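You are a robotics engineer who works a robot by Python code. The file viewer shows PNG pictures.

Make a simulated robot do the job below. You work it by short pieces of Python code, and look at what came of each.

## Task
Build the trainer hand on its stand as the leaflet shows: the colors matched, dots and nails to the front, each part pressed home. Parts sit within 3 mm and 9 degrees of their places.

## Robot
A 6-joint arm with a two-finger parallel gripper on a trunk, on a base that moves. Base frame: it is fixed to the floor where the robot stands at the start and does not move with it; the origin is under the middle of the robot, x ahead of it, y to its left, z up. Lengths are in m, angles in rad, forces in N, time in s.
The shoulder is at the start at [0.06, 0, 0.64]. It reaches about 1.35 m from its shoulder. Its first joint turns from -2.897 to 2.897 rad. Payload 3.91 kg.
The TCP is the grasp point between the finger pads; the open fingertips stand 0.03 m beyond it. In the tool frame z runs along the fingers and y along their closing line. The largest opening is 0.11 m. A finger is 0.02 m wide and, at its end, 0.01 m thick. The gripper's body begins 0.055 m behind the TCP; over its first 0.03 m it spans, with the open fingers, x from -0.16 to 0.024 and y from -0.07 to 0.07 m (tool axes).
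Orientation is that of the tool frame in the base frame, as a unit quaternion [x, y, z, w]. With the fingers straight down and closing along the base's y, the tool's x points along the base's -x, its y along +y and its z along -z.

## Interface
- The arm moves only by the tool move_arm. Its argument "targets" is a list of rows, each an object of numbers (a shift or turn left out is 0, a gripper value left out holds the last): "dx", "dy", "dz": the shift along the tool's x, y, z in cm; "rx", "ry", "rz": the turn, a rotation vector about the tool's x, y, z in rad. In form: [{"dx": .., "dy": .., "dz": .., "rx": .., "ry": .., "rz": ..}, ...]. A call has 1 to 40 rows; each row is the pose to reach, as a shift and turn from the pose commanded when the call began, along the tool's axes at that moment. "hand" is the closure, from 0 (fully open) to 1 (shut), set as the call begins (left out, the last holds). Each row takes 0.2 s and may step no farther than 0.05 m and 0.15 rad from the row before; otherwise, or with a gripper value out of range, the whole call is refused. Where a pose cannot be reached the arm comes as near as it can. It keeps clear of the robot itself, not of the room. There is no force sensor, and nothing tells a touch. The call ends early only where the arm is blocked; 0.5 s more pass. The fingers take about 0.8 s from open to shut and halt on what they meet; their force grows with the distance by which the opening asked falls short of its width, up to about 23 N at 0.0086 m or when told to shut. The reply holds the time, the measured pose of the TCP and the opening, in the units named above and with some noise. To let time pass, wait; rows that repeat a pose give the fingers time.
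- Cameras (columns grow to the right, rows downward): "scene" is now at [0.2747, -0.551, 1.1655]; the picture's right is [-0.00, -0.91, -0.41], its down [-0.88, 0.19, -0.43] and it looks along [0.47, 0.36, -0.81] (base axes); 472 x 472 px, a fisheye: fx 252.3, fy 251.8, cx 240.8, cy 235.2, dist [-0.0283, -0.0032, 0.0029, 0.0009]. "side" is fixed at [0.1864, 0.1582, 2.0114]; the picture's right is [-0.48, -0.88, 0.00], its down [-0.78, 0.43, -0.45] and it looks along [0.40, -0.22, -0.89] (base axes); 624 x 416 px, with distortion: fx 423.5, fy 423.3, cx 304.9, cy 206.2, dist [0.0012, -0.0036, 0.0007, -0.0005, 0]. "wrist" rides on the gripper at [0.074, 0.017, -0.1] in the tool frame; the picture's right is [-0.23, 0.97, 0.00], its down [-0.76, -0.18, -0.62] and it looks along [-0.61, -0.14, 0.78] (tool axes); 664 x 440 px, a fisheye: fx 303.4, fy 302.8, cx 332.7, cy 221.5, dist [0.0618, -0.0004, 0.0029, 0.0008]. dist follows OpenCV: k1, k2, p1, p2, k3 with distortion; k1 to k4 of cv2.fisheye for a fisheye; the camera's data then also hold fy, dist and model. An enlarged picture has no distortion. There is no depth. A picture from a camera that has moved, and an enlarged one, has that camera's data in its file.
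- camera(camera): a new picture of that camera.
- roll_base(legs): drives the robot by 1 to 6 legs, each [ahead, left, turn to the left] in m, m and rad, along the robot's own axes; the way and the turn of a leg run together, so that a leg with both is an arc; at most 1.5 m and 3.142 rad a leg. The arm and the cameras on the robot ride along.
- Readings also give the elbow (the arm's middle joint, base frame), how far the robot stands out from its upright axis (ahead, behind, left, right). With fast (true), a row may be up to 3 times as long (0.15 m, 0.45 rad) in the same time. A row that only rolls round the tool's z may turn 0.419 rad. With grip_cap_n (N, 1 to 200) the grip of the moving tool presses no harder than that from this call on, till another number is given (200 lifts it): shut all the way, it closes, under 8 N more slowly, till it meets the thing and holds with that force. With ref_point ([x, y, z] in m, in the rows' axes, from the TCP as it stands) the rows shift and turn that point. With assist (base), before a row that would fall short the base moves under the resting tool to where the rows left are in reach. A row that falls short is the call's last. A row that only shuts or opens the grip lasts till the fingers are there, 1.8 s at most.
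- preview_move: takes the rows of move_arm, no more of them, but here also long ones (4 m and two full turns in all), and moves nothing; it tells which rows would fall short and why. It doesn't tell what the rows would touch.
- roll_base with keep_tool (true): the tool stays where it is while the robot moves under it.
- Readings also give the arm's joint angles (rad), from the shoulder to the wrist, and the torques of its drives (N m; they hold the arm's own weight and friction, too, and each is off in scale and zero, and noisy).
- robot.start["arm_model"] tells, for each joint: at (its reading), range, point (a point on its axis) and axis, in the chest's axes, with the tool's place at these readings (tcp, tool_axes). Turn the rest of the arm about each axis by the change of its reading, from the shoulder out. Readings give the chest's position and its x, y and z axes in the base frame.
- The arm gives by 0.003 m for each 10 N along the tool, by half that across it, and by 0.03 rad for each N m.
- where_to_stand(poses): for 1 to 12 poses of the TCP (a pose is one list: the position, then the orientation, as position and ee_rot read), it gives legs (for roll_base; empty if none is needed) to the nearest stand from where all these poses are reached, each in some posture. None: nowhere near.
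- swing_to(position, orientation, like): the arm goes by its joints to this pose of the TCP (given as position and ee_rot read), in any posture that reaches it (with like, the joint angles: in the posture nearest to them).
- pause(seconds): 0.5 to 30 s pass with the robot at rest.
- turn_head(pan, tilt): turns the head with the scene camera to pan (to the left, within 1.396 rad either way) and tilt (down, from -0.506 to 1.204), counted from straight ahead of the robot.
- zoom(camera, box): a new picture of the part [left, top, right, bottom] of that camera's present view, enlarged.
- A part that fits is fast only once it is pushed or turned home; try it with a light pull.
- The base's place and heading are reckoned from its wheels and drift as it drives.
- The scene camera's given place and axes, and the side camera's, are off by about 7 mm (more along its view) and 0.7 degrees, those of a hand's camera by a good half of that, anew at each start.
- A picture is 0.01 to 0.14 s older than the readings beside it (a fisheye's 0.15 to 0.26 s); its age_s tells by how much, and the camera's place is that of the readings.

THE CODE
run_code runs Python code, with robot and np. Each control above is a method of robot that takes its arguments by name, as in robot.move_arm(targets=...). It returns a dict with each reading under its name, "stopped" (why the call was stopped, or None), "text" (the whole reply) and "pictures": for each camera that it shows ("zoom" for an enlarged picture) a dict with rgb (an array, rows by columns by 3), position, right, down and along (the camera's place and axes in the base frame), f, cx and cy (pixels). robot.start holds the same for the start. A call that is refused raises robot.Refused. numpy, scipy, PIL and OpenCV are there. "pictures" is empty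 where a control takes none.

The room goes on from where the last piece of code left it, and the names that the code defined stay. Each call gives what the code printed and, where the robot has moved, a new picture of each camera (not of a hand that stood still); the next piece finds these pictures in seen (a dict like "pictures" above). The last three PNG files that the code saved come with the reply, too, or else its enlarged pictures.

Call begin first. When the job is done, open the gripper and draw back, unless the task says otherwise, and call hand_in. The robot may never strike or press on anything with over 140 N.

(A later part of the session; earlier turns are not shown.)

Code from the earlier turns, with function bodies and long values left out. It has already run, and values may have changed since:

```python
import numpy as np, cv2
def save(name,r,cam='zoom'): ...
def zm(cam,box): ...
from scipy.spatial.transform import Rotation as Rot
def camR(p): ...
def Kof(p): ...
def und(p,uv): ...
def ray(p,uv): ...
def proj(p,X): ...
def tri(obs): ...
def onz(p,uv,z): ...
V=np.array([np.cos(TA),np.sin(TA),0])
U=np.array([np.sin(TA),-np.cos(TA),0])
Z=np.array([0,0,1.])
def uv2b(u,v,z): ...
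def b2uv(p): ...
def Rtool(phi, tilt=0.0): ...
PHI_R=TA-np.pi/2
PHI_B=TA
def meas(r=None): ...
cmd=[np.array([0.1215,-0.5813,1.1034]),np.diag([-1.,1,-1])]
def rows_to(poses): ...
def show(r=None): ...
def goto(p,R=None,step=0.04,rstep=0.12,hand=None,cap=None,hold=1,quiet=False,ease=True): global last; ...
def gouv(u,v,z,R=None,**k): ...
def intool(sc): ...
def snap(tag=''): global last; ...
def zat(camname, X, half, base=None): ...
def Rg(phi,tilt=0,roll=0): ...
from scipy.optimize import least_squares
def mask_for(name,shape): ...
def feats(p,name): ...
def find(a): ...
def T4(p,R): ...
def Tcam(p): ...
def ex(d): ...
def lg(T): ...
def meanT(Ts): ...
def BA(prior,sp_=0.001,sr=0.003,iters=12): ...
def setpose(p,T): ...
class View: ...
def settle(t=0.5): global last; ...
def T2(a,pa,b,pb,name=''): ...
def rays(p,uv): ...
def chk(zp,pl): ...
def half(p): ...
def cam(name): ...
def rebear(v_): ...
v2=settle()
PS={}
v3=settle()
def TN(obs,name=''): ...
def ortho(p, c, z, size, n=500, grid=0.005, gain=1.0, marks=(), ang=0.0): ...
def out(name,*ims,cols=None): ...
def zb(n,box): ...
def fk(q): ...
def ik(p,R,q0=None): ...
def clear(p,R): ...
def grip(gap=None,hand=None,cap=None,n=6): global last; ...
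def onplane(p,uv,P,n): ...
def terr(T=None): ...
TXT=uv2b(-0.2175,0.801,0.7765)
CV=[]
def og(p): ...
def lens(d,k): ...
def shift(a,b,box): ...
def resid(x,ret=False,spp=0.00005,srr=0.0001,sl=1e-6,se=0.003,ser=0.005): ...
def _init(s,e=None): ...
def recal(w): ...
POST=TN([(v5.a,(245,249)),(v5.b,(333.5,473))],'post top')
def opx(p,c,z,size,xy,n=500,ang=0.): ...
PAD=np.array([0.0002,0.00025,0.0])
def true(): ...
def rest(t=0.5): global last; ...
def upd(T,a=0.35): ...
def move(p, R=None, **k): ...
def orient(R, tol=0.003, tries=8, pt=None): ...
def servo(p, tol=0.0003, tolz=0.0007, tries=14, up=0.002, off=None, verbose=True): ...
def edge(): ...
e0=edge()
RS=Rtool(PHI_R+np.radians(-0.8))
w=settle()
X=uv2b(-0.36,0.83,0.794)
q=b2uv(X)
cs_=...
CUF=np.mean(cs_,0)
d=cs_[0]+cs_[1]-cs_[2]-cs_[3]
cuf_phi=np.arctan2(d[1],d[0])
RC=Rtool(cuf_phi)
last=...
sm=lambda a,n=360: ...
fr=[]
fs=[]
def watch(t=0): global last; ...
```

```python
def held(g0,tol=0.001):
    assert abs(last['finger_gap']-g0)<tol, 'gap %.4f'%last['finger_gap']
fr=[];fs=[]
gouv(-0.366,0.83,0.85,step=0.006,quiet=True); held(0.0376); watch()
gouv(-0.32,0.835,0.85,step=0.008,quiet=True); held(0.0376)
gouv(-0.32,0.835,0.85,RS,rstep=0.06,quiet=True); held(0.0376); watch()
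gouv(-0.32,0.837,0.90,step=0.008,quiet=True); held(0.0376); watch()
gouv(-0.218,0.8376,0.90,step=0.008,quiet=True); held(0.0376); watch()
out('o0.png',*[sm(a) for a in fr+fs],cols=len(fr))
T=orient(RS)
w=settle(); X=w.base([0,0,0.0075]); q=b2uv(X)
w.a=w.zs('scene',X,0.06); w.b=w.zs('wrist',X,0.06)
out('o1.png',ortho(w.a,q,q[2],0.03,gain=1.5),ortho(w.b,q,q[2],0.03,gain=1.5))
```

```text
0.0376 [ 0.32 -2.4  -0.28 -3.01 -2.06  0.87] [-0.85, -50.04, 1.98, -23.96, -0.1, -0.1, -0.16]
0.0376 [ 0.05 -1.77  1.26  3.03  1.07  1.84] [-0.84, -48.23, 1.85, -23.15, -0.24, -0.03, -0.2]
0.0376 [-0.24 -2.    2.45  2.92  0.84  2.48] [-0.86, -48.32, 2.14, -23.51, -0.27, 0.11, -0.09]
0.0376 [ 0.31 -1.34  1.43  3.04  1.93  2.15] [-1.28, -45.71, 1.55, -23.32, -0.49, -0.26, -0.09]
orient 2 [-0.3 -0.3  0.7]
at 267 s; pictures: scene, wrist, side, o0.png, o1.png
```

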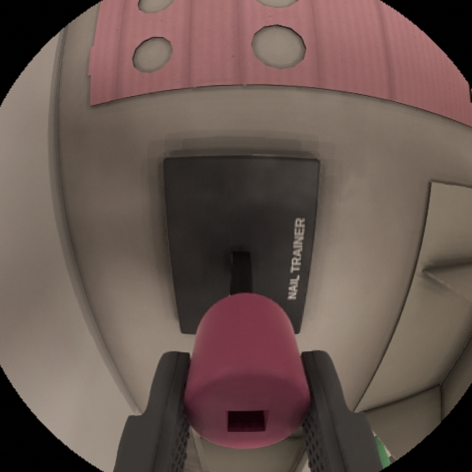

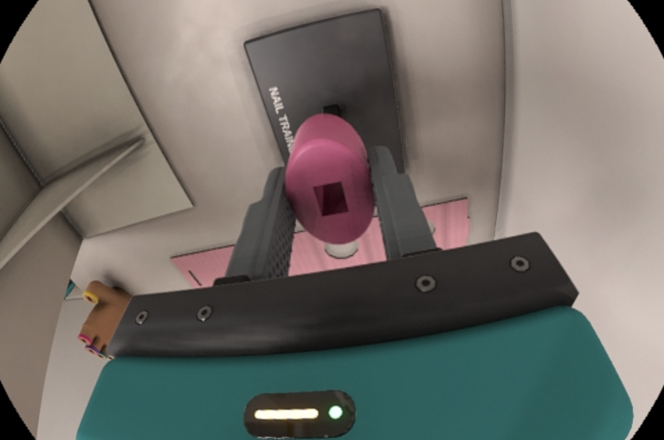

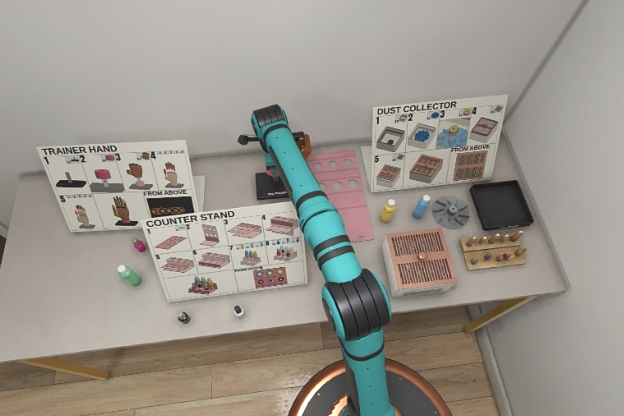

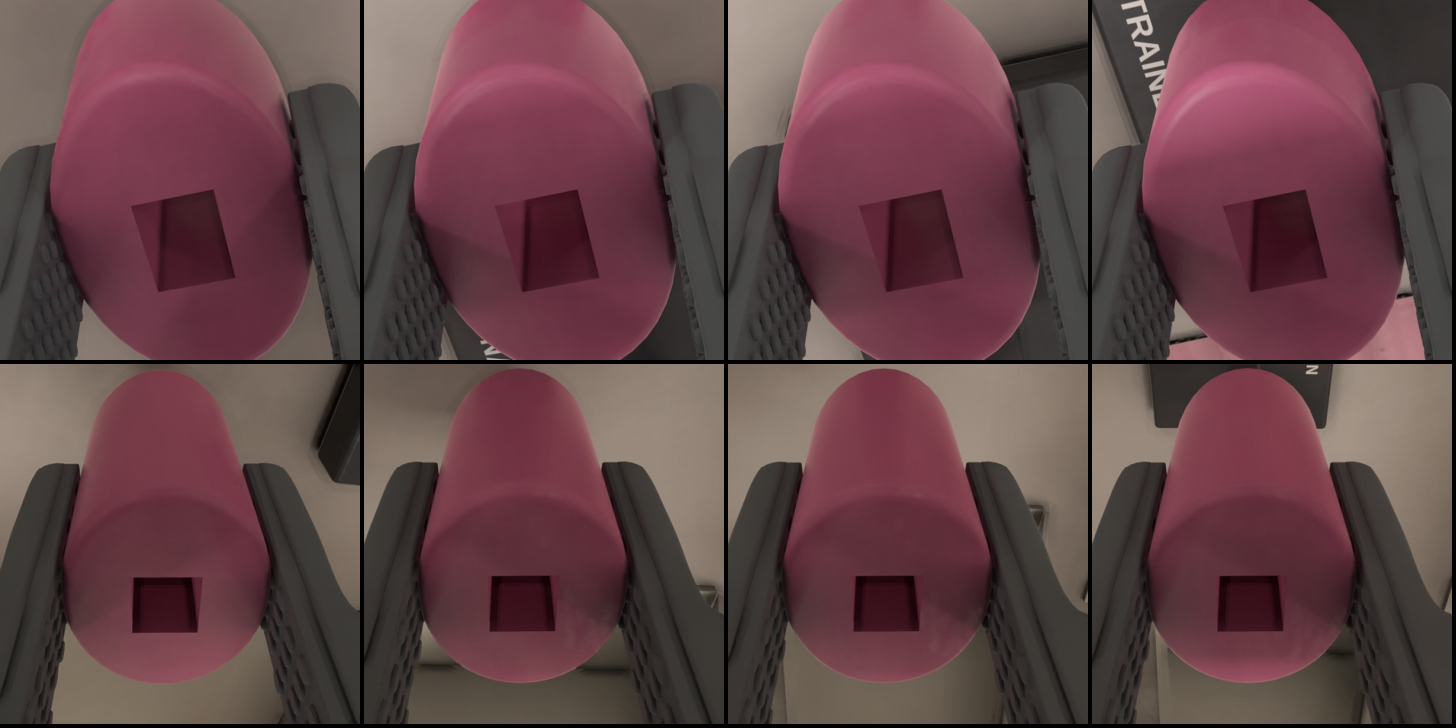

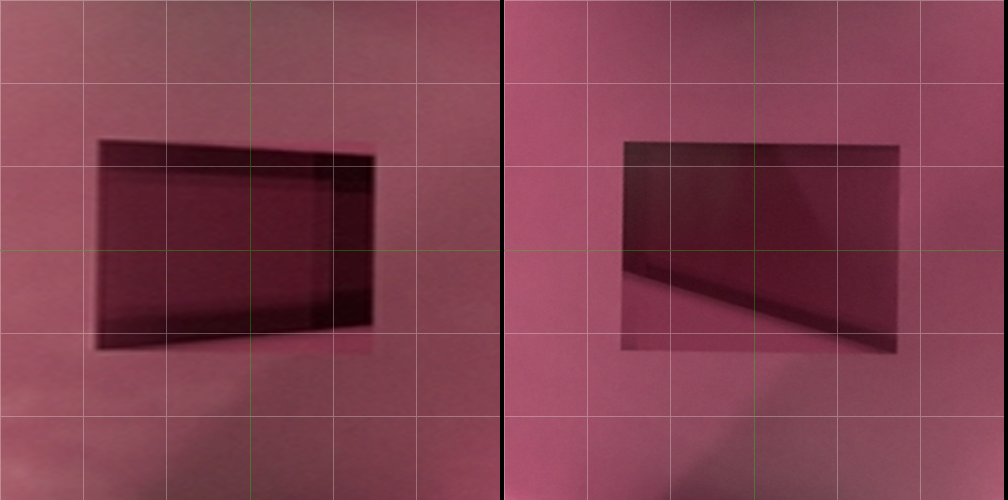

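```python
cs_=[TN([opx(w.a,q,q[2],0.03,a),opx(w.b,q,q[2],0.03,b)]) for a,b in zip([(97,138),(377,143),(374,354),(94,350)],[(120,141),(396,145),(393,353),(117,350)])]
top_t=w.tool(np.mean(cs_,0)); Rp=Rot.from_rotvec(uv2b(-0.0032,-0.0023,0.0008)).as_matrix()@RC; ax_t=Rp.T@(-Z)
bot_t=top_t+0.0335*ax_t; print(top_t*1000,bot_t*1000)
POSTC=POST+uv2b(0.00005,0.00005,0)
def descend(p,off,zs,lim=0.0018,hook=None):
    # lower so that tool point off follows p+z; stop where the tool lags its aim by more than lim
    for dz in zs:
        T=true(); tgt=np.array(p)+Z*dz-T[:3,:3]@off
        move(tgt,step=0.002); T=rest(); e=T[:3,3]-tgt
        print('aim %.1f'%(dz*1000),'at',(b2uv(T[:3,3]+T[:3,:3]@off-p)*1000).round(2),'lag %.2f'%(e[2]*1000),'gap',last['finger_gap'],np.array(last['joint torques'])[[1,3,4,5,6]])
        if hook: hook()
        if e[2]>lim: return False
    return True
T=servo(POSTC+Z*0.006,off=bot_t,tol=0.001,tolz=0.001)
T=servo(POSTC+Z*0.0015,off=bot_t,tol=0.0003,tolz=0.0008)
fr=[];fs=[]
def pics(): fr.append(zb('wrist',[270,120,390,240])); fs.append(zb('scene',[175,290,335,450]))
pics(); descend(POSTC,bot_t,[-0.0015,-0.004,-0.008],hook=pics)
out('o0.png',*[sm(a) for a in fr+fs],cols=len(fr))
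```

```text
[-226.2  843.2  893.4] [0.03 0.03]
 [-209.7  842.9  893.3] [0.01 0.01]
 [-209.9  830.4  893.3] [0.03 0.03]
 [-226.4  830.6  893.4] [0.01 0.01]
[-0.1058  0.2144  7.0264] [-0.2213  0.2783 40.5261]
servo 0 err uvz [0.27 0.28 0.5 ]
servo 13 err uvz [-0.69 -0.53 -0.21]
aim -1.5 at [-0.2  -0.13 -1.31] lag 0.19 gap 0.0376 [-46.41 -23.08  -0.3   -0.26   0.03]
aim -4.0 at [-0.12 -0.09 -3.4 ] lag 0.60 gap 0.0376 [-45.92 -22.49  -0.3   -0.14  -0.06]
aim -8.0 at [ 0.3  -0.03 -7.77] lag 0.23 gap 0.0376 [-45.16 -22.42  -0.78   0.09  -0.14]
at 295 s; pictures: scene, wrist, side, o0.png
```

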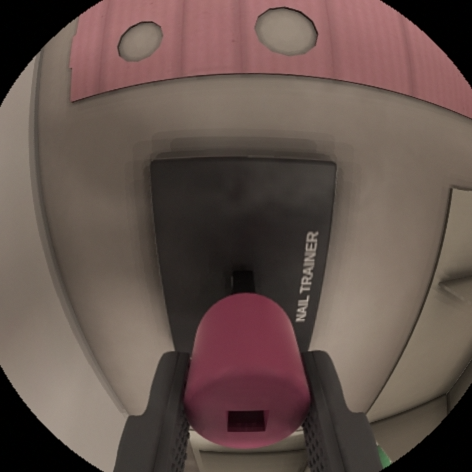

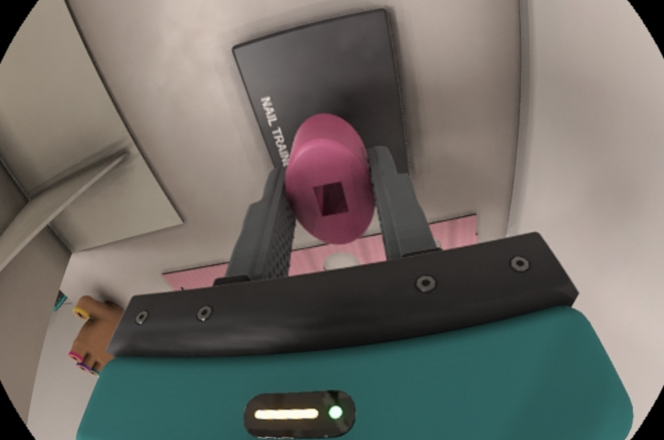

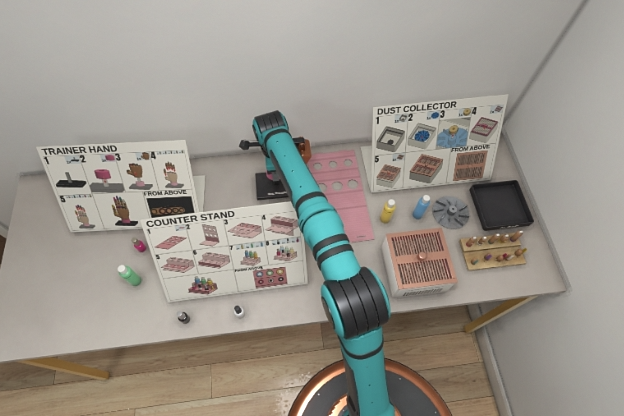

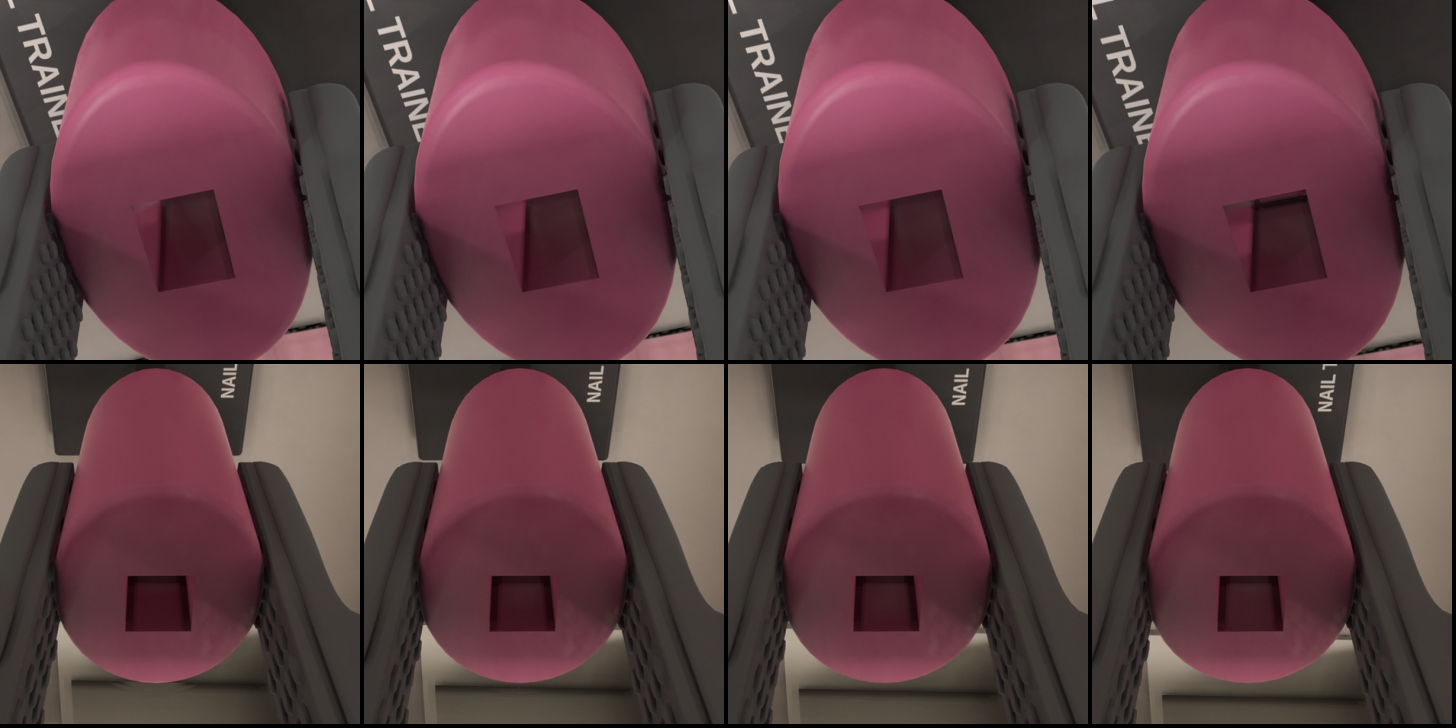

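```python
fr=[];fs=[]
ok=descend(POSTC,bot_t,[-0.016,-0.026,-0.036,-0.046,-0.054,-0.058])
pics()
if ok: descend(POSTC,bot_t,[-0.060,-0.062,-0.064,-0.066],lim=0.0025,hook=pics)
out('o0.png',*[sm(a,300) for a in fr+fs],cols=len(fr))
```

```text
aim -16.0 at [  0.22  -0.13 -15.41] lag 0.59 gap 0.0376 [-45.52 -20.28  -1.12   0.62  -0.06]
aim -26.0 at [  0.24   0.36 -25.7 ] lag 0.30 gap 0.0376 [-46.26 -22.87  -0.29  -0.23  -0.01]
aim -36.0 at [  0.25  -0.15 -35.38] lag 0.62 gap 0.0376 [-45.85 -20.7   -1.09   0.18  -0.12]
aim -46.0 at [  0.26  -0.1  -45.62] lag 0.38 gap 0.0376 [-45.98 -23.41  -0.52  -0.1    0.02]
aim -54.0 at [  0.01   0.38 -53.8 ] lag 0.20 gap 0.0376 [-46.94 -23.09  -0.35  -0.24   0.08]
aim -58.0 at [  0.23  -0.14 -57.9 ] lag 0.10 gap 0.0376 [-46.44 -22.07  -0.35  -0.13  -0.1 ]
aim -60.0 at [  0.21  -0.16 -59.58] lag 0.42 gap 0.0376 [-46.13 -22.81  -0.35  -0.19  -0.08]
aim -62.0 at [  0.21  -0.15 -61.27] lag 0.73 gap 0.0376 [-47.58 -22.51  -0.34  -0.1    0.01]
aim -64.0 at [  0.27   0.37 -62.34] lag 1.66 gap 0.0376 [-45.54 -23.21  -0.4   -0.73  -0.21]
aim -66.0 at [  0.23   0.33 -62.45] lag 3.55 gap 0.0376 [-42.07 -19.26  -0.3   -0.3   -0.09]
at 313 s; pictures: scene, wrist, side, o0.png
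```

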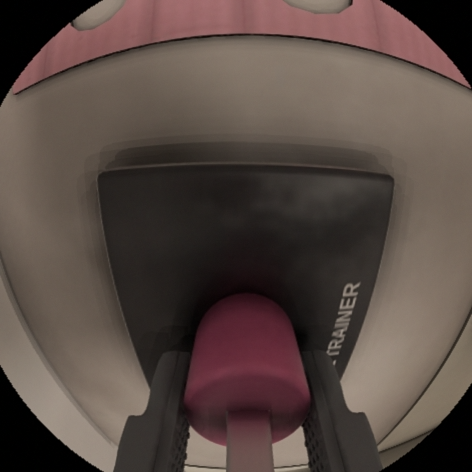

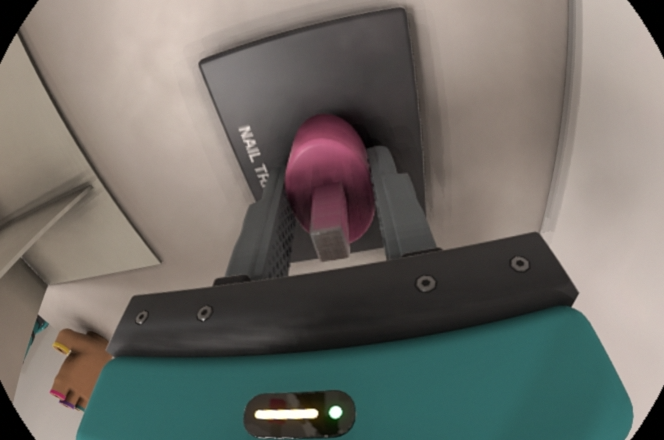

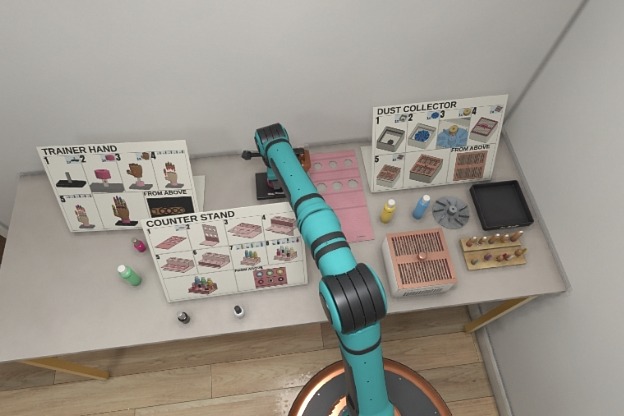

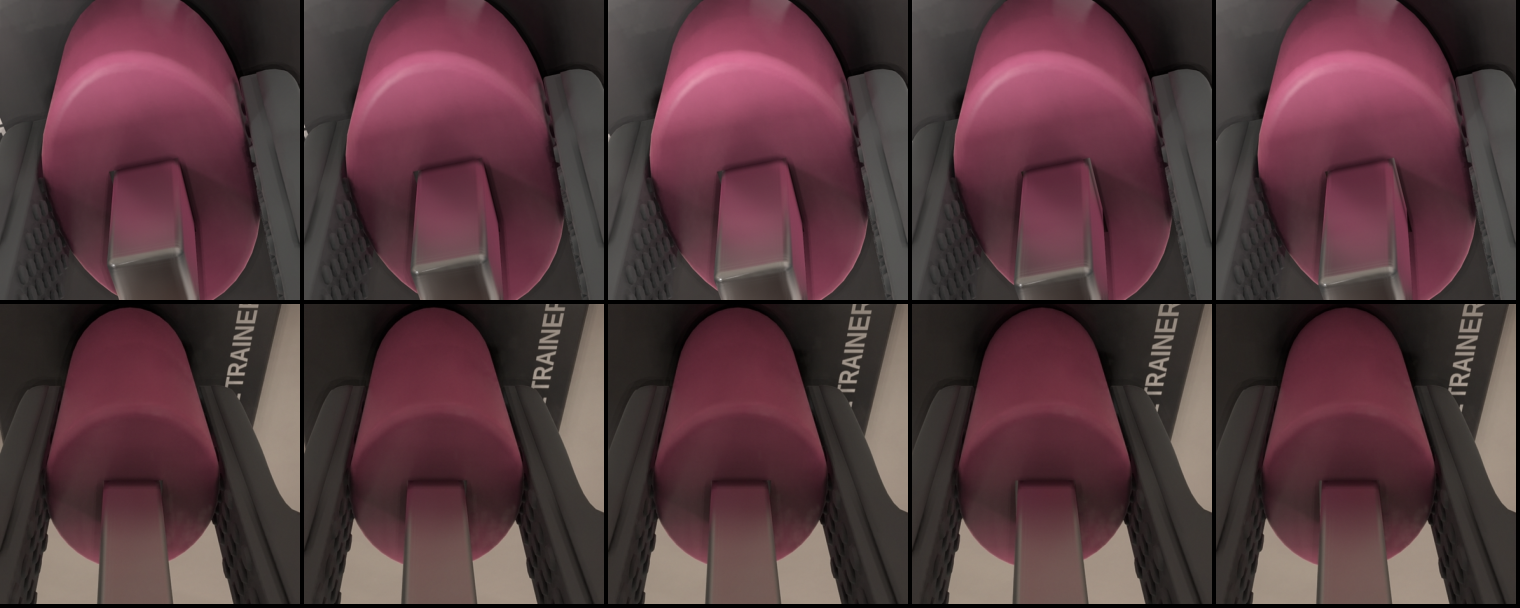

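```python
fr=[];fs=[]
def pics2(): fr.append(zb('wrist',[190,60,430,300])); fs.append(zb('scene',[130,230,370,470]))
descend(POSTC,bot_t,[-0.0675,-0.069],lim=0.02); pics2()
descend(POSTC,bot_t,[-0.0625,-0.061,-0.0595],lim=0.02,hook=pics2)
w=View(); print(w.cmd[0])
out('o0.png',*[sm(a,380) for a in fr+fs],cols=len(fr))
out('o1.png',ortho(w.zs('scene',TXT,0.08),b2uv(TXT),0.7781,0.08,n=640,grid=0.005)[240:400],ortho(CV[9].a,b2uv(TXT),0.7781,0.08,n=640,grid=0.005)[240:400],cols=1)
```

```text
aim -67.5 at [  0.26   0.43 -62.43] lag 5.07 gap 0.0376 [-36.96 -17.54  -0.97  -0.88  -0.06]
aim -69.0 at [  0.22   0.37 -62.45] lag 6.55 gap 0.0376 [-36.39 -16.37  -0.7   -0.56  -0.03]
aim -62.5 at [  0.26   0.35 -62.38] lag 0.12 gap 0.0376 [-45.05 -21.91  -0.46  -0.06   0.01]
aim -61.0 at [  0.25   0.28 -60.98] lag 0.02 gap 0.0376 [-47.02 -22.34  -0.49  -0.18  -0.02]
aim -59.5 at [  0.28   0.19 -60.57] lag -1.07 gap 0.0376 [-46.61 -21.93  -0.54  -0.12  -0.17]
[ 0.8603 -0.1068  0.8209]
at 319 s; pictures: scene, wrist, side, o0.png, o1.png
```

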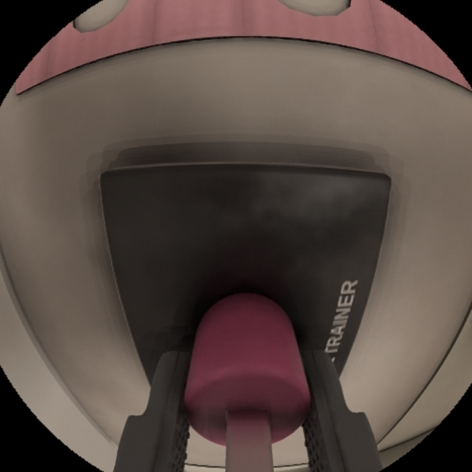

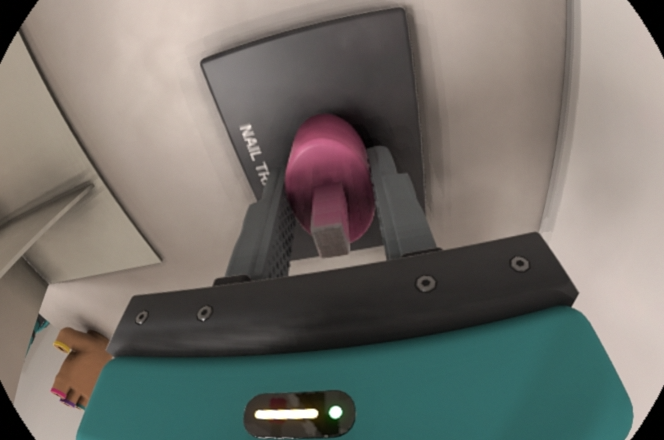

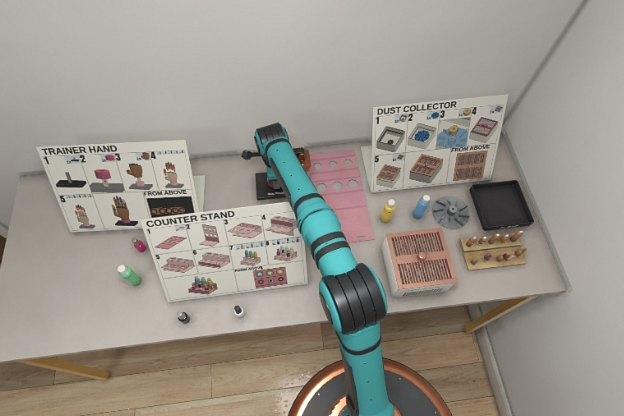

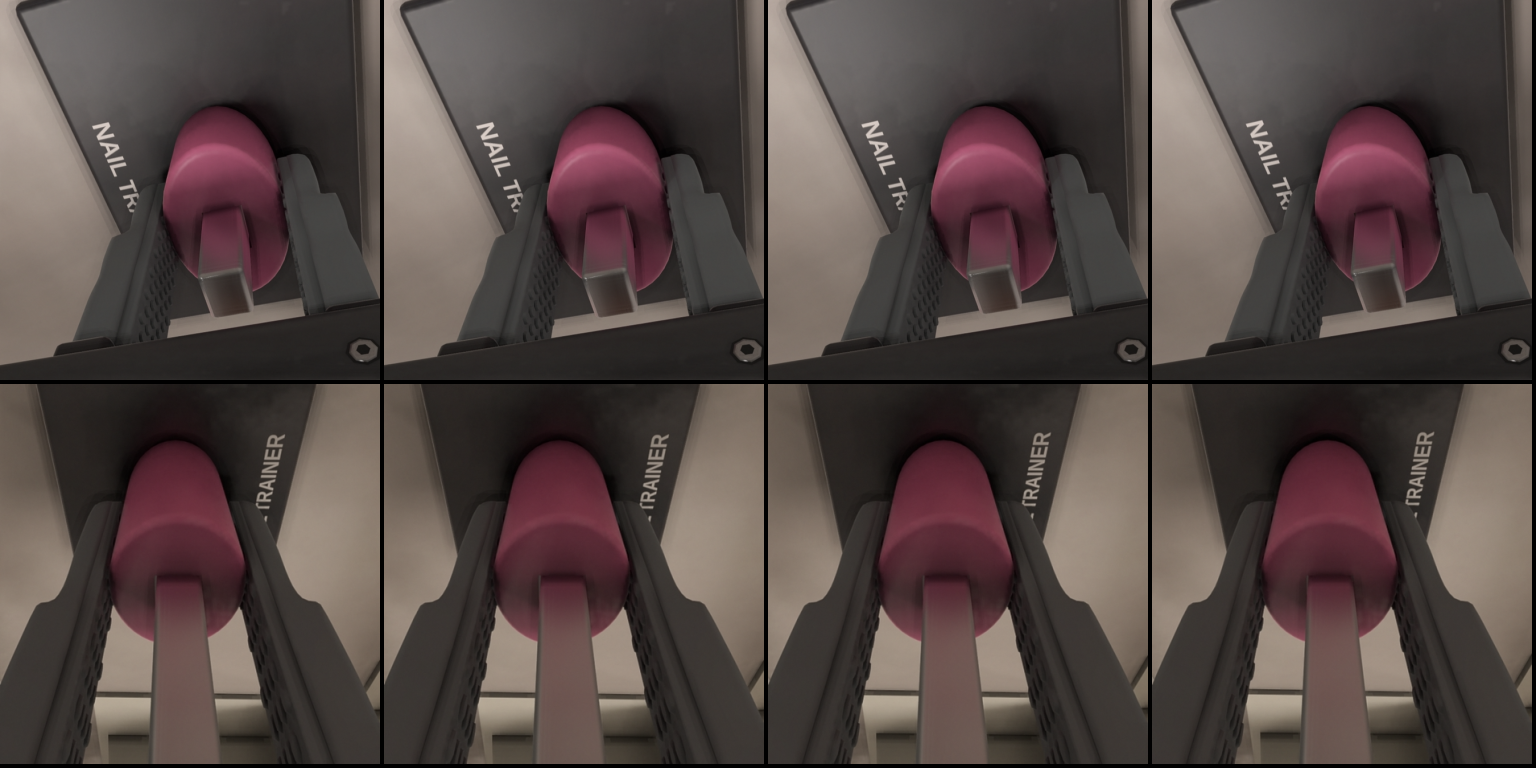

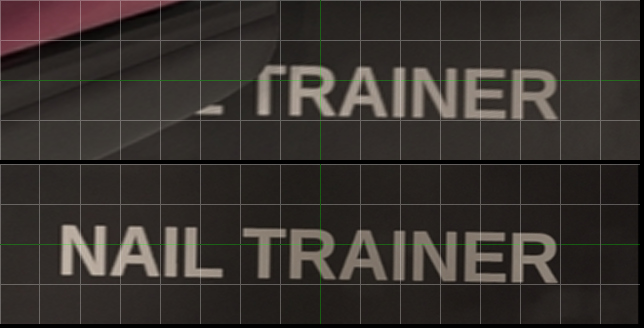

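```python
fr=[];fs=[]
descend(POSTC,bot_t,[-0.063],lim=0.02)
grip(hand=1,cap=23,n=4)
descend(POSTC,bot_t,[-0.068,-0.071,-0.074,-0.077],lim=0.03); pics2()
descend(POSTC,bot_t,[-0.068,-0.0625,-0.0595],lim=0.02,hook=pics2)
out('o0.png',*[sm(a,380) for a in fr+fs],cols=len(fr))
```

```text
aim -63.0 at [  0.19   0.05 -62.1 ] lag 0.90 gap 0.0376 [-45.98 -21.54  -1.03   0.17   0.  ]
t=320.8 uvz [-0.2184  0.8363  0.8198] err(mm uvz) [-0.2095 -2.6538  2.3508] rot err [-0.0002 -0.0009  0.0029] gap 0.0371 stopped None
aim -68.0 at [  0.22  -0.09 -62.38] lag 5.62 gap 0.0371 [-35.82 -15.89  -0.46  -0.4   -0.09]
aim -71.0 at [  0.28  -0.04 -62.45] lag 8.55 gap 0.0371 [-30.77 -12.32  -0.96  -0.09   0.09]
aim -74.0 at [  0.38   0.03 -62.56] lag 11.44 gap 0.0371 [-25.29  -9.49  -0.38  -0.14  -0.14]
aim -77.0 at [  0.31  -0.   -64.64] lag 12.35 gap 0.0372 [-24.03  -4.68  -0.75   0.67   0.11]
aim -68.0 at [  0.34   0.09 -64.61] lag 3.39 gap 0.0372 [-38.17 -17.25  -0.31  -0.42  -0.01]
aim -62.5 at [  0.44   0.02 -62.5 ] lag 0.01 gap 0.0372 [-47.65 -22.72  -0.88   0.09  -0.2 ]
aim -59.5 at [  0.42   0.2  -59.1 ] lag 0.40 gap 0.0372 [-46.86 -24.67  -0.63  -0.68  -0.06]
at 331 s; pictures: scene, wrist, side, o0.png
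```

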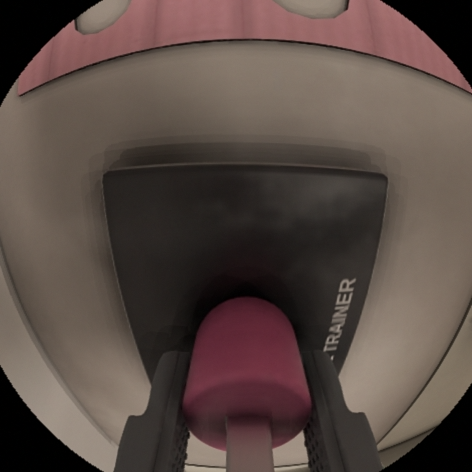

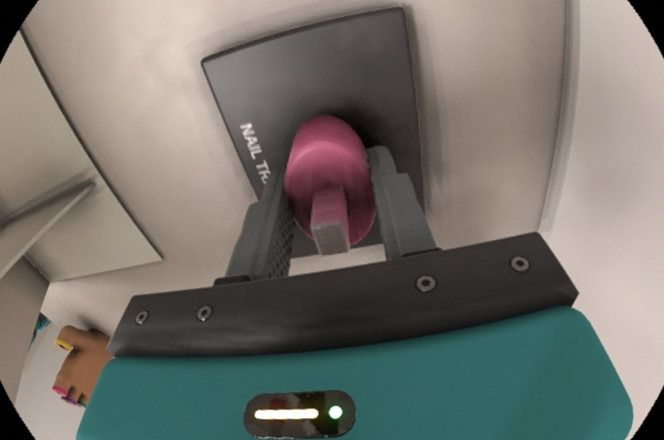

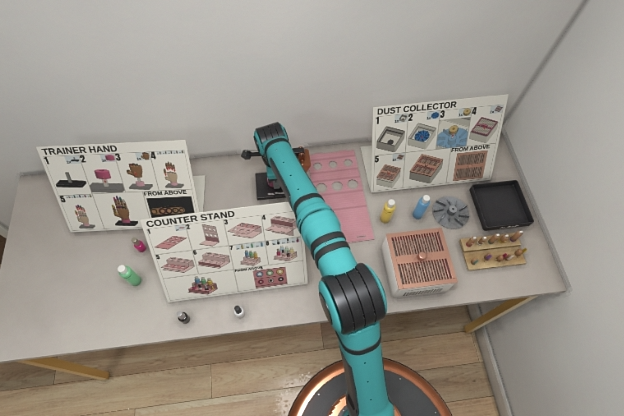

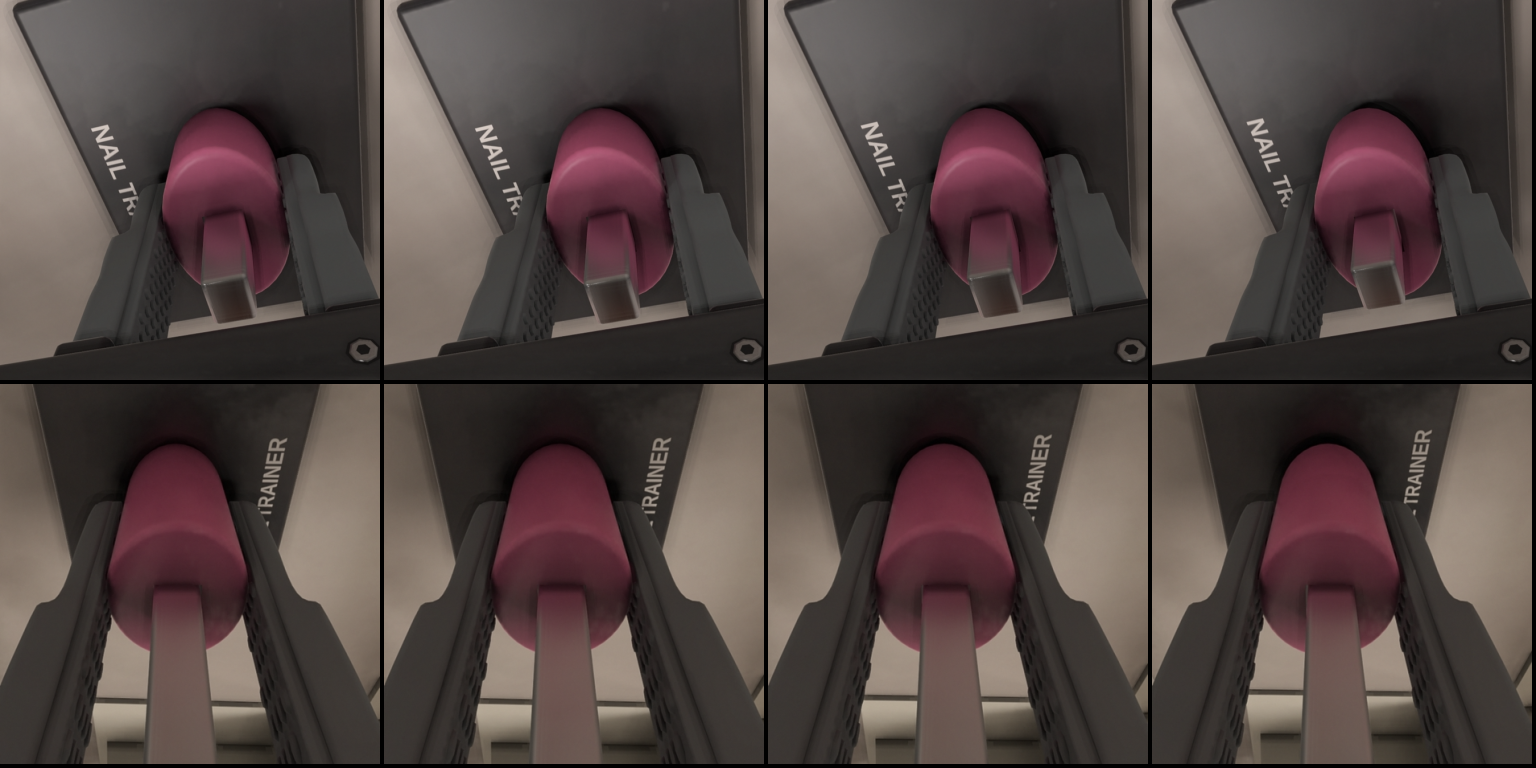

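```python
descend(POSTC,bot_t,[-0.064,-0.068,-0.0655],lim=0.03)
grip(0.056,n=6)
goto(cmd[0]+Z*0.07,step=0.01,quiet=True)
gouv(-0.27,0.838,0.89,step=0.02)
w=settle(); X=uv2b(-0.218,0.8376,0.80)
w.a=w.zs('scene',X,0.09); w.b=w.zs('wrist',X,0.09)
gouv(-0.16,0.838,0.89,step=0.02)
w2=settle(); w2.a=w2.zs('scene',X,0.09); 
def draw(p,polys,gain=1.0,col=(0,255,0),scale=1):
    im=np.clip(p['rgb']*float(gain),0,255).astype(np.uint8).copy()
    if scale!=1: im=cv2.resize(im,None,fx=scale,fy=scale,interpolation=cv2.INTER_CUBIC)
    for P in polys:
        for x in (proj(p,P)+0.5)*scale-0.5: cv2.circle(im,(int(round(x[0]*16)),int(round(x[1]*16))),12,col,-1,cv2.LINE_AA,4)
    return im
def ell(c,a,b,ang=np.radians(-0.9),n=48):
    t=np.linspace(0,2*np.pi,n,endpoint=False); x,y=a*np.cos(t),b*np.sin(t)
    return np.array(c)+(x*np.cos(ang)-y*np.sin(ang))[:,None]*U+(x*np.sin(ang)+y*np.cos(ang))[:,None]*V
c0=POSTC.copy(); c0[2]=0.778; c1=POSTC.copy(); c1[2]=0.812
out('o1.png',*[draw(p,[ell(c0,0.027,0.0185),ell(c1,0.028,0.0195)],1.5) for p in(w.b,w2.a)])
```

```text
aim -64.0 at [  0.43   0.06 -63.92] lag 0.08 gap 0.0372 [-47.28 -22.81  -0.41  -0.04  -0.03]
aim -68.0 at [  0.45   0.31 -64.6 ] lag 3.40 gap 0.0372 [-40.32 -18.07  -0.48  -0.02  -0.08]
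aim -65.5 at [  0.44   0.33 -64.47] lag 1.03 gap 0.0372 [-44.85 -21.07  -0.43   0.12   0.03]
t=337.9 uvz [-0.2179  0.8377  0.8164] err(mm uvz) [ 0.4049 -1.1548  1.4534] rot err [-0.0041  0.0013  0.0001] gap 0.0561 stopped None
t=341.5 uvz [-0.2696  0.8365  0.8941] err(mm uvz) [ 0.3517 -1.4698  4.1   ] rot err [-0.0041  0.0013  0.0029] gap 0.0561 stopped None
t=344.1 uvz [-0.16    0.836   0.8912] err(mm uvz) [-0.0333 -1.9637  1.2   ] rot err [-0.0013  0.0008  0.0029] gap 0.0561 stopped None
at 345 s; pictures: scene, wrist, side, o1.png
```

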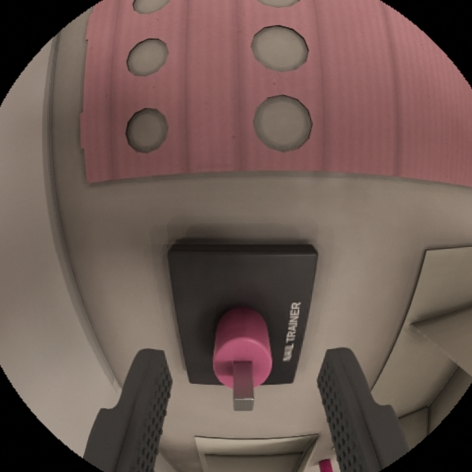

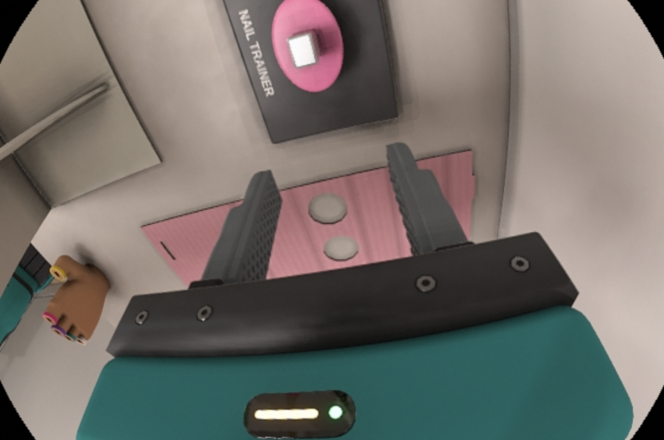

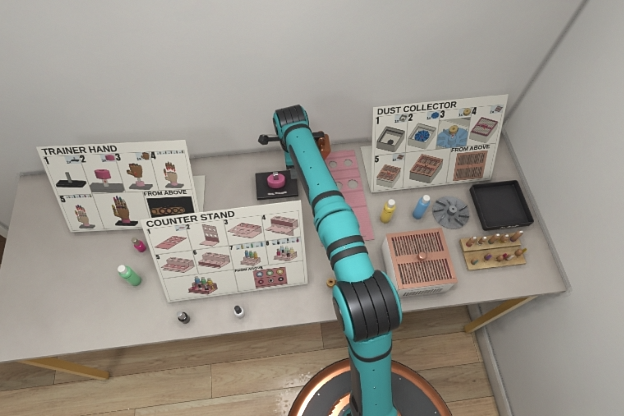

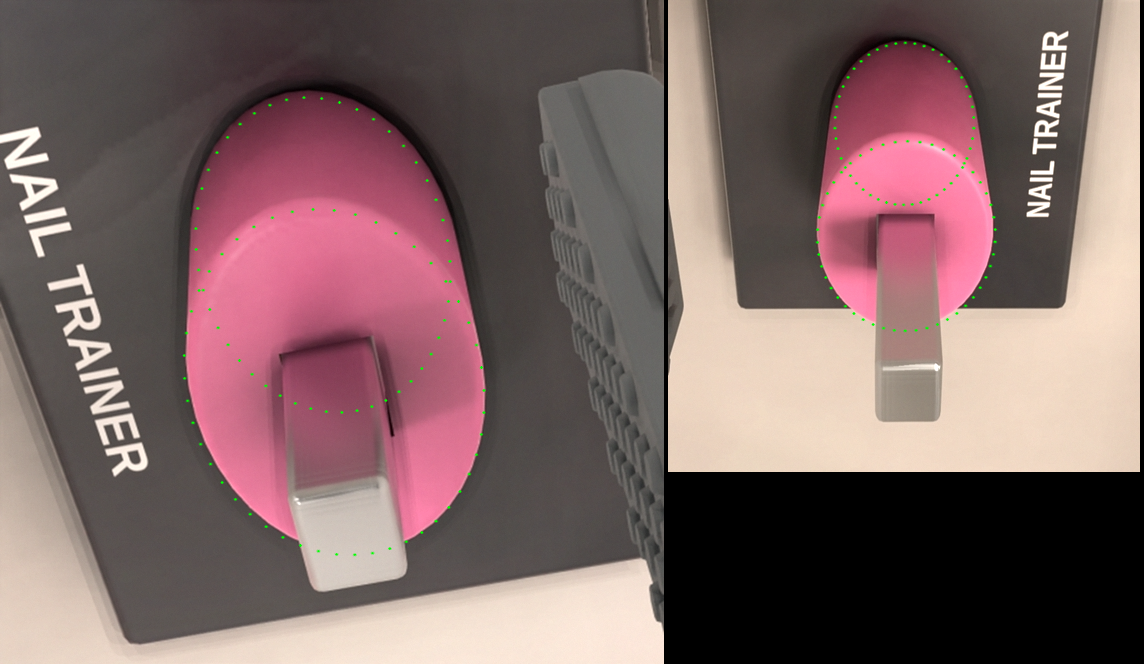

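```python
gouv(-0.10,0.83,1.08,quiet=True)
PA=np.radians(-11.45); RB=Rtool(PHI_B+PA)
gouv(0.0,0.62,1.08,RB,quiet=True)
PB=uv2b(-0.033,0.456,0.79)
gouv(-0.015,0.55,0.92,RB,quiet=True); p1=settle(); p1.a=p1.zs('scene',PB+Z*0.02,0.15)
gouv(-0.033,0.456,0.93,RB,quiet=True); p2=settle(); p2.a=p2.zs('scene',PB+Z*0.03,0.14); p2.b=p2.zs('wrist',PB+Z*0.03,0.14)
gouv(-0.045,0.39,0.92,RB,quiet=True); p3=settle(); p3.b=p3.zs('wrist',PB+Z*0.02,0.15)
q=b2uv(PB)
out('o1.png',*[ortho(p,q,0.7597,0.10,grid=0.005,gain=1.3,ang=PA) for p in(p1.a,p2.a,p2.b,p3.b)],cols=2)
out('o2.png',p1.a['rgb'],np.rot90(p3.b['rgb'],2))
```

```text
at 357 s; pictures: scene, wrist, side, o1.png, o2.png
```

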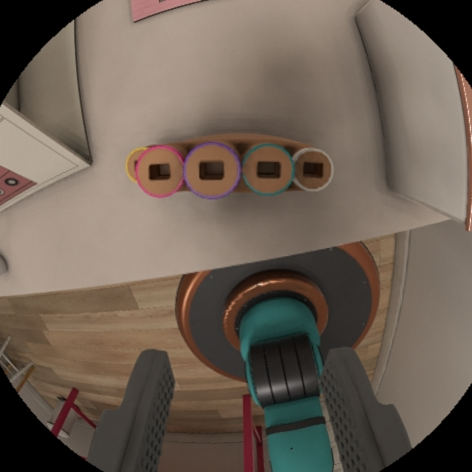

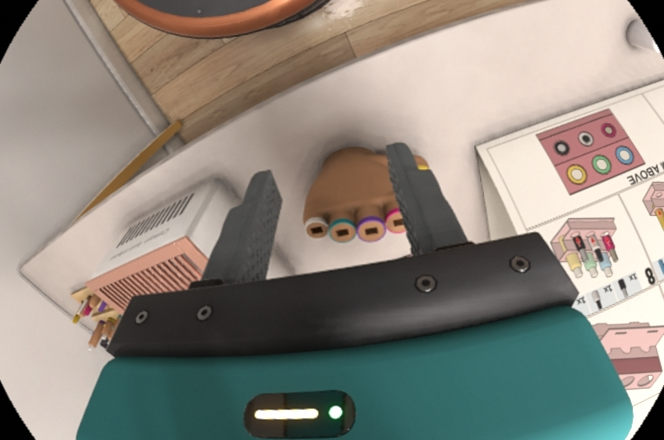

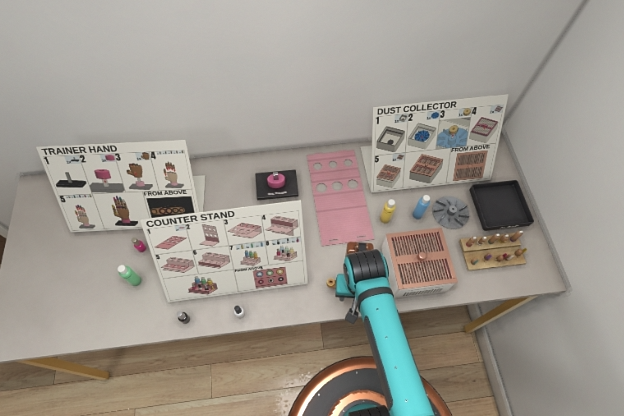

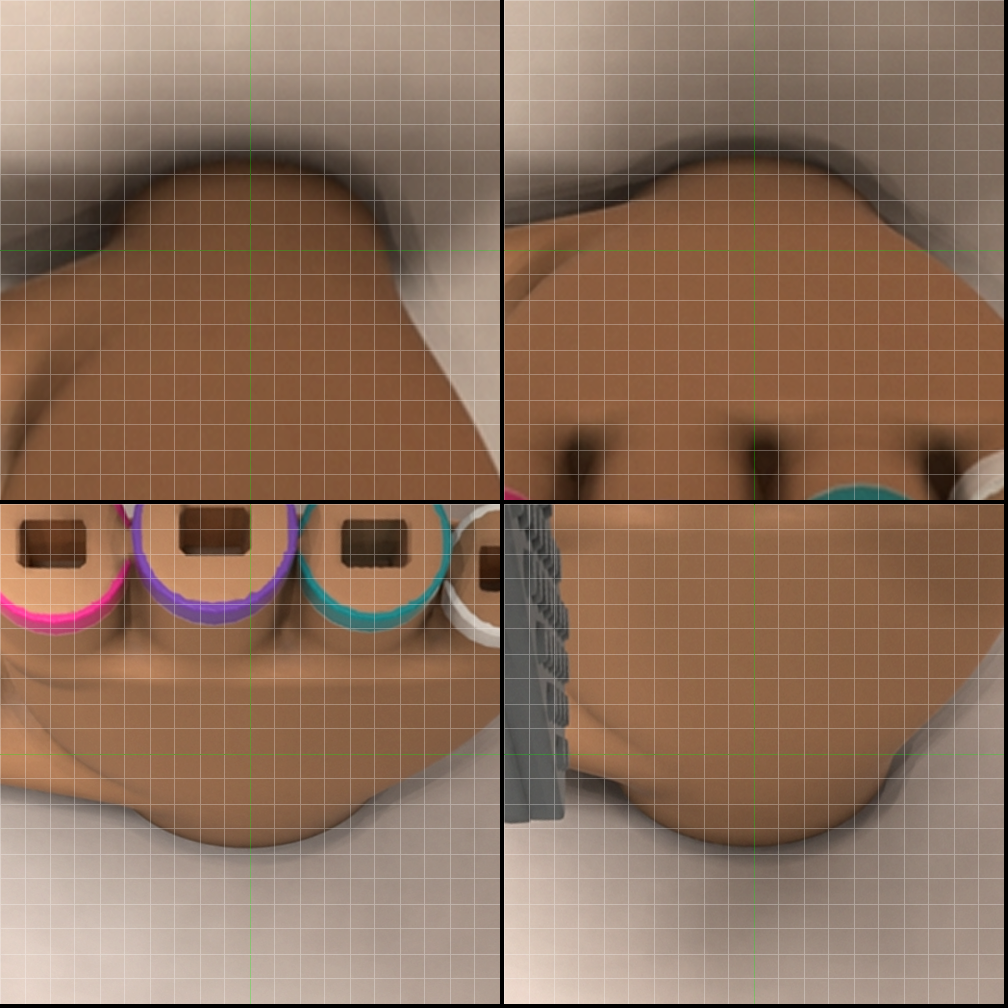

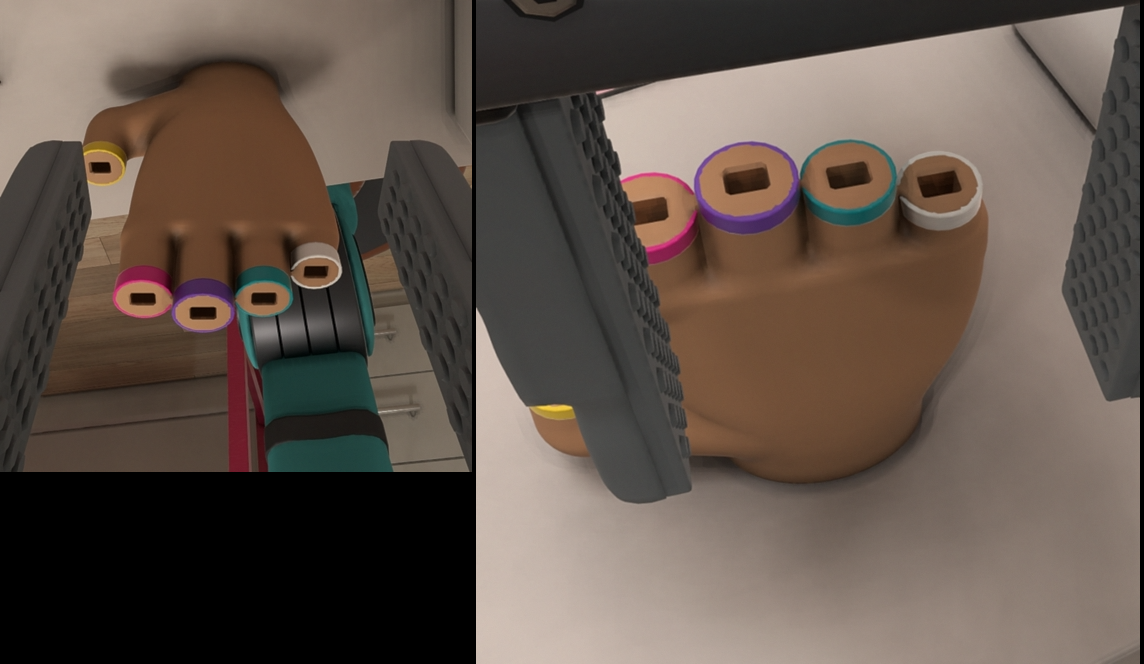

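```python
from scipy.ndimage import map_coordinates
def samp(p,X):
    sh=X.shape[:-1]; m=proj(p,X.reshape(-1,3)); im=cv2.GaussianBlur(p['rgb'].astype(np.float32),(0,0),0.6)
    return np.stack([map_coordinates(im[...,k],[m[:,1],m[:,0]],order=1,mode='nearest') for k in range(3)],-1).reshape(*sh,3)
def chroma(c): 
    l=np.log(c+6.); return np.stack([l[...,0]-l[...,1],l[...,2]-l[...,1]],-1)
def fitc(P,scale=0.00012):
    def f(x): return np.hypot(P[:,0]-x[0],P[:,1]-x[1])-x[2]
    s=least_squares(f,[0,0,np.median(np.hypot(*P.T))],loss='cauchy',f_scale=scale,x_scale=1e-3); return s.x,np.mean(np.abs(f(s.x))<0.00025)
def ringc(p,X,r0=0.0063,r1=0.0115,thr=0.2):
    th=np.linspace(0,2*np.pi,120,endpoint=False); rs=np.arange(r0,r1,0.00004); D=np.cos(th)[:,None]*U+np.sin(th)[:,None]*V
    c=chroma(samp(p,X+rs[None,:,None]*D[:,None,:])); sk=np.median(c[:,:8].reshape(-1,2),0); d=np.linalg.norm(c-sk,axis=-1)>thr
    k=d.argmax(1); ok=d.any(1)&(k>0); P=np.c_[np.cos(th),np.sin(th)][ok]*rs[k[ok]][:,None]
    x,fr_=fitc(P); return X+x[0]*U+x[1]*V,x[2],fr_*ok.mean()
def ring3(pics,X,name='',**k):
    for it in range(3):
        o=[ringc(p,X,**k) for p in pics]; X,res=tri([(p,proj(p,a[0])[0]) for p,a in zip(pics,o)])
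    print(name,(b2uv(X)*1000).round(2),'res',(res*1000).round(2),'r',[round(a[1]*1000,2) for a in o],'inl',[round(a[2],2) for a in o]); return X
for n in('white','teal','purple','pink'): PS[n]=ring3([p2.a,p2.b,v2.a,v2.b,v3.a,v3.b],PS[n],n)
PS['yellow']=ring3([p1.a,v2.b,v3.b],PS['yellow'],'yellow')
P=np.array([b2uv(PS[n]) for n in PS]); k=np.polyfit(P[:,0],P[:,1],1); PA=np.arctan(k[0]); print(np.degrees(PA),(P[:,1]-np.polyval(k,P[:,0]))*1000)
EU=np.cos(PA)*U+np.sin(PA)*V; EV=-np.sin(PA)*U+np.cos(PA)*V
mid=(PS['purple']+PS['teal'])/2; print({n:round(((PS[n]-mid)@EU)*1000,2) for n in PS})
c=mid.copy(); c[2]=0.7597
for p,sg in((p2.b,-1),(p3.b,-1),(p1.a,1),(p2.a,1)):
    xs=np.linspace(-0.018,0.018,37); ys=np.arange(0.008,0.024,0.00005)
    im=samp(p,c+xs[:,None,None]*EU+sg*ys[None,:,None]*EV); ch=chroma(im)[...,0]; gr=np.diff(cv2.GaussianBlur(ch,(9,1),2),axis=1); y=ys[gr.argmin(1)]
    s=least_squares(lambda a:a[1]*np.sqrt(1-((xs-a[0])/a[2])**2)-y,[0,0.019,0.028],loss='soft_l1',f_scale=0.0001,x_scale=1e-3); print(sg,s.x*1000)
```

```text
white [ -4.33 450.3  851.6 ] res [0.02 0.06 0.09 0.06 0.12 0.04] r [np.float64(7.97), np.float64(8.0), np.float64(8.01), np.float64(7.97), np.float64(8.0), np.float64(7.98)] inl [np.float64(0.93), np.float64(0.96), np.float64(0.92), np.float64(0.87), np.float64(0.92), np.float64(0.8)]
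teal [-23.5  454.12 859.62] res [0.02 0.07 0.06 0.02 0.1  0.03] r [np.float64(8.6), np.float64(8.68), np.float64(8.57), np.float64(8.68), np.float64(8.61), np.float64(8.63)] inl [np.float64(0.92), np.float64(0.92), np.float64(0.92), np.float64(0.98), np.float64(0.92), np.float64(0.94)]
purple [-43.6  458.2  863.63] res [0.03 0.07 0.06 0.04 0.09 0.02] r [np.float64(8.94), np.float64(9.03), np.float64(8.82), np.float64(9.04), np.float64(8.92), np.float64(9.01)] inl [np.float64(0.98), np.float64(1.0), np.float64(1.0), np.float64(1.0), np.float64(1.0), np.float64(1.0)]
pink [-63.72 462.22 859.65] res [0.05 0.09 0.07 0.06 0.1  0.03] r [np.float64(8.84), np.float64(8.95), np.float64(8.68), np.float64(8.97), np.float64(8.8), np.float64(8.93)] inl [np.float64(0.91), np.float64(0.91), np.float64(0.82), np.float64(0.91), np.float64(0.97), np.float64(0.91)]
yellow [-90.78 467.58 809.87] res [0.04 0.1  0.05] r [np.float64(9.44), np.float64(9.88), np.float64(9.72)] inl [np.float64(0.71), np.float64(1.0), np.float64(1.0)]
-11.316320111175516 [-0.0087 -0.0259  0.037   0.0275 -0.03  ]
{'white': np.float64(29.8), 'teal': np.float64(10.26), 'purple': np.float64(-10.26), 'pink': np.float64(-30.77), 'yellow': np.float64(-58.36)}
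-1 [-0.1172 18.7594 27.9608]
-1 [-0.0233 18.5652 27.8118]
code45:29: RuntimeWarning: invalid value encountered in sqrt
  s=least_squares(lambda a:a[1]*np.sqrt(1-((xs-a[0])/a[2])**2)-y,[0,0.019,0.028],loss='soft_l1',f_scale=0.0001,x_scale=1e-3); print(sg,s.x*1000)
1 [-0.4035 18.0013 28.6037]
1 [-0.3602 18.8988 29.2049]
at 357 s; pictures: none, as the robot has not moved
```

```python
RP=Rtool(PHI_R+PA); PAX=mid.copy(); PAX[2]=0.7597
gouv(-0.035,0.45,0.96,quiet=True)
gouv(-0.035,0.456,0.96,RP,quiet=True,rstep=0.1); T=orient(RP)
G=PAX-0.002*EU; G[2]=0.83
T=servo(G+Z*0.042,off=PAD+[0,0,0.03],tol=0.001,tolz=0.001)
grip(0.045,n=3)
w=settle(); 
print('box edge',b2uv(onz(w.p['scene'],(236,40),0.863)))
z=zm('side',[320,210,440,290])
```

```text
orient 5 [-1.   0.9 -2.1]
servo 1 err uvz [ 0.33 -0.38  0.54]
t=376.1 uvz [-0.0361  0.456   0.9023] err(mm uvz) [-0.5786 -1.3019  1.549 ] rot err [ 0.0016  0.0034 -0.0008] gap 0.0453 stopped None
box edge [0.0709 0.4378 0.863 ]
at 377 s; pictures: scene, wrist, side, 850_zoom.png
```

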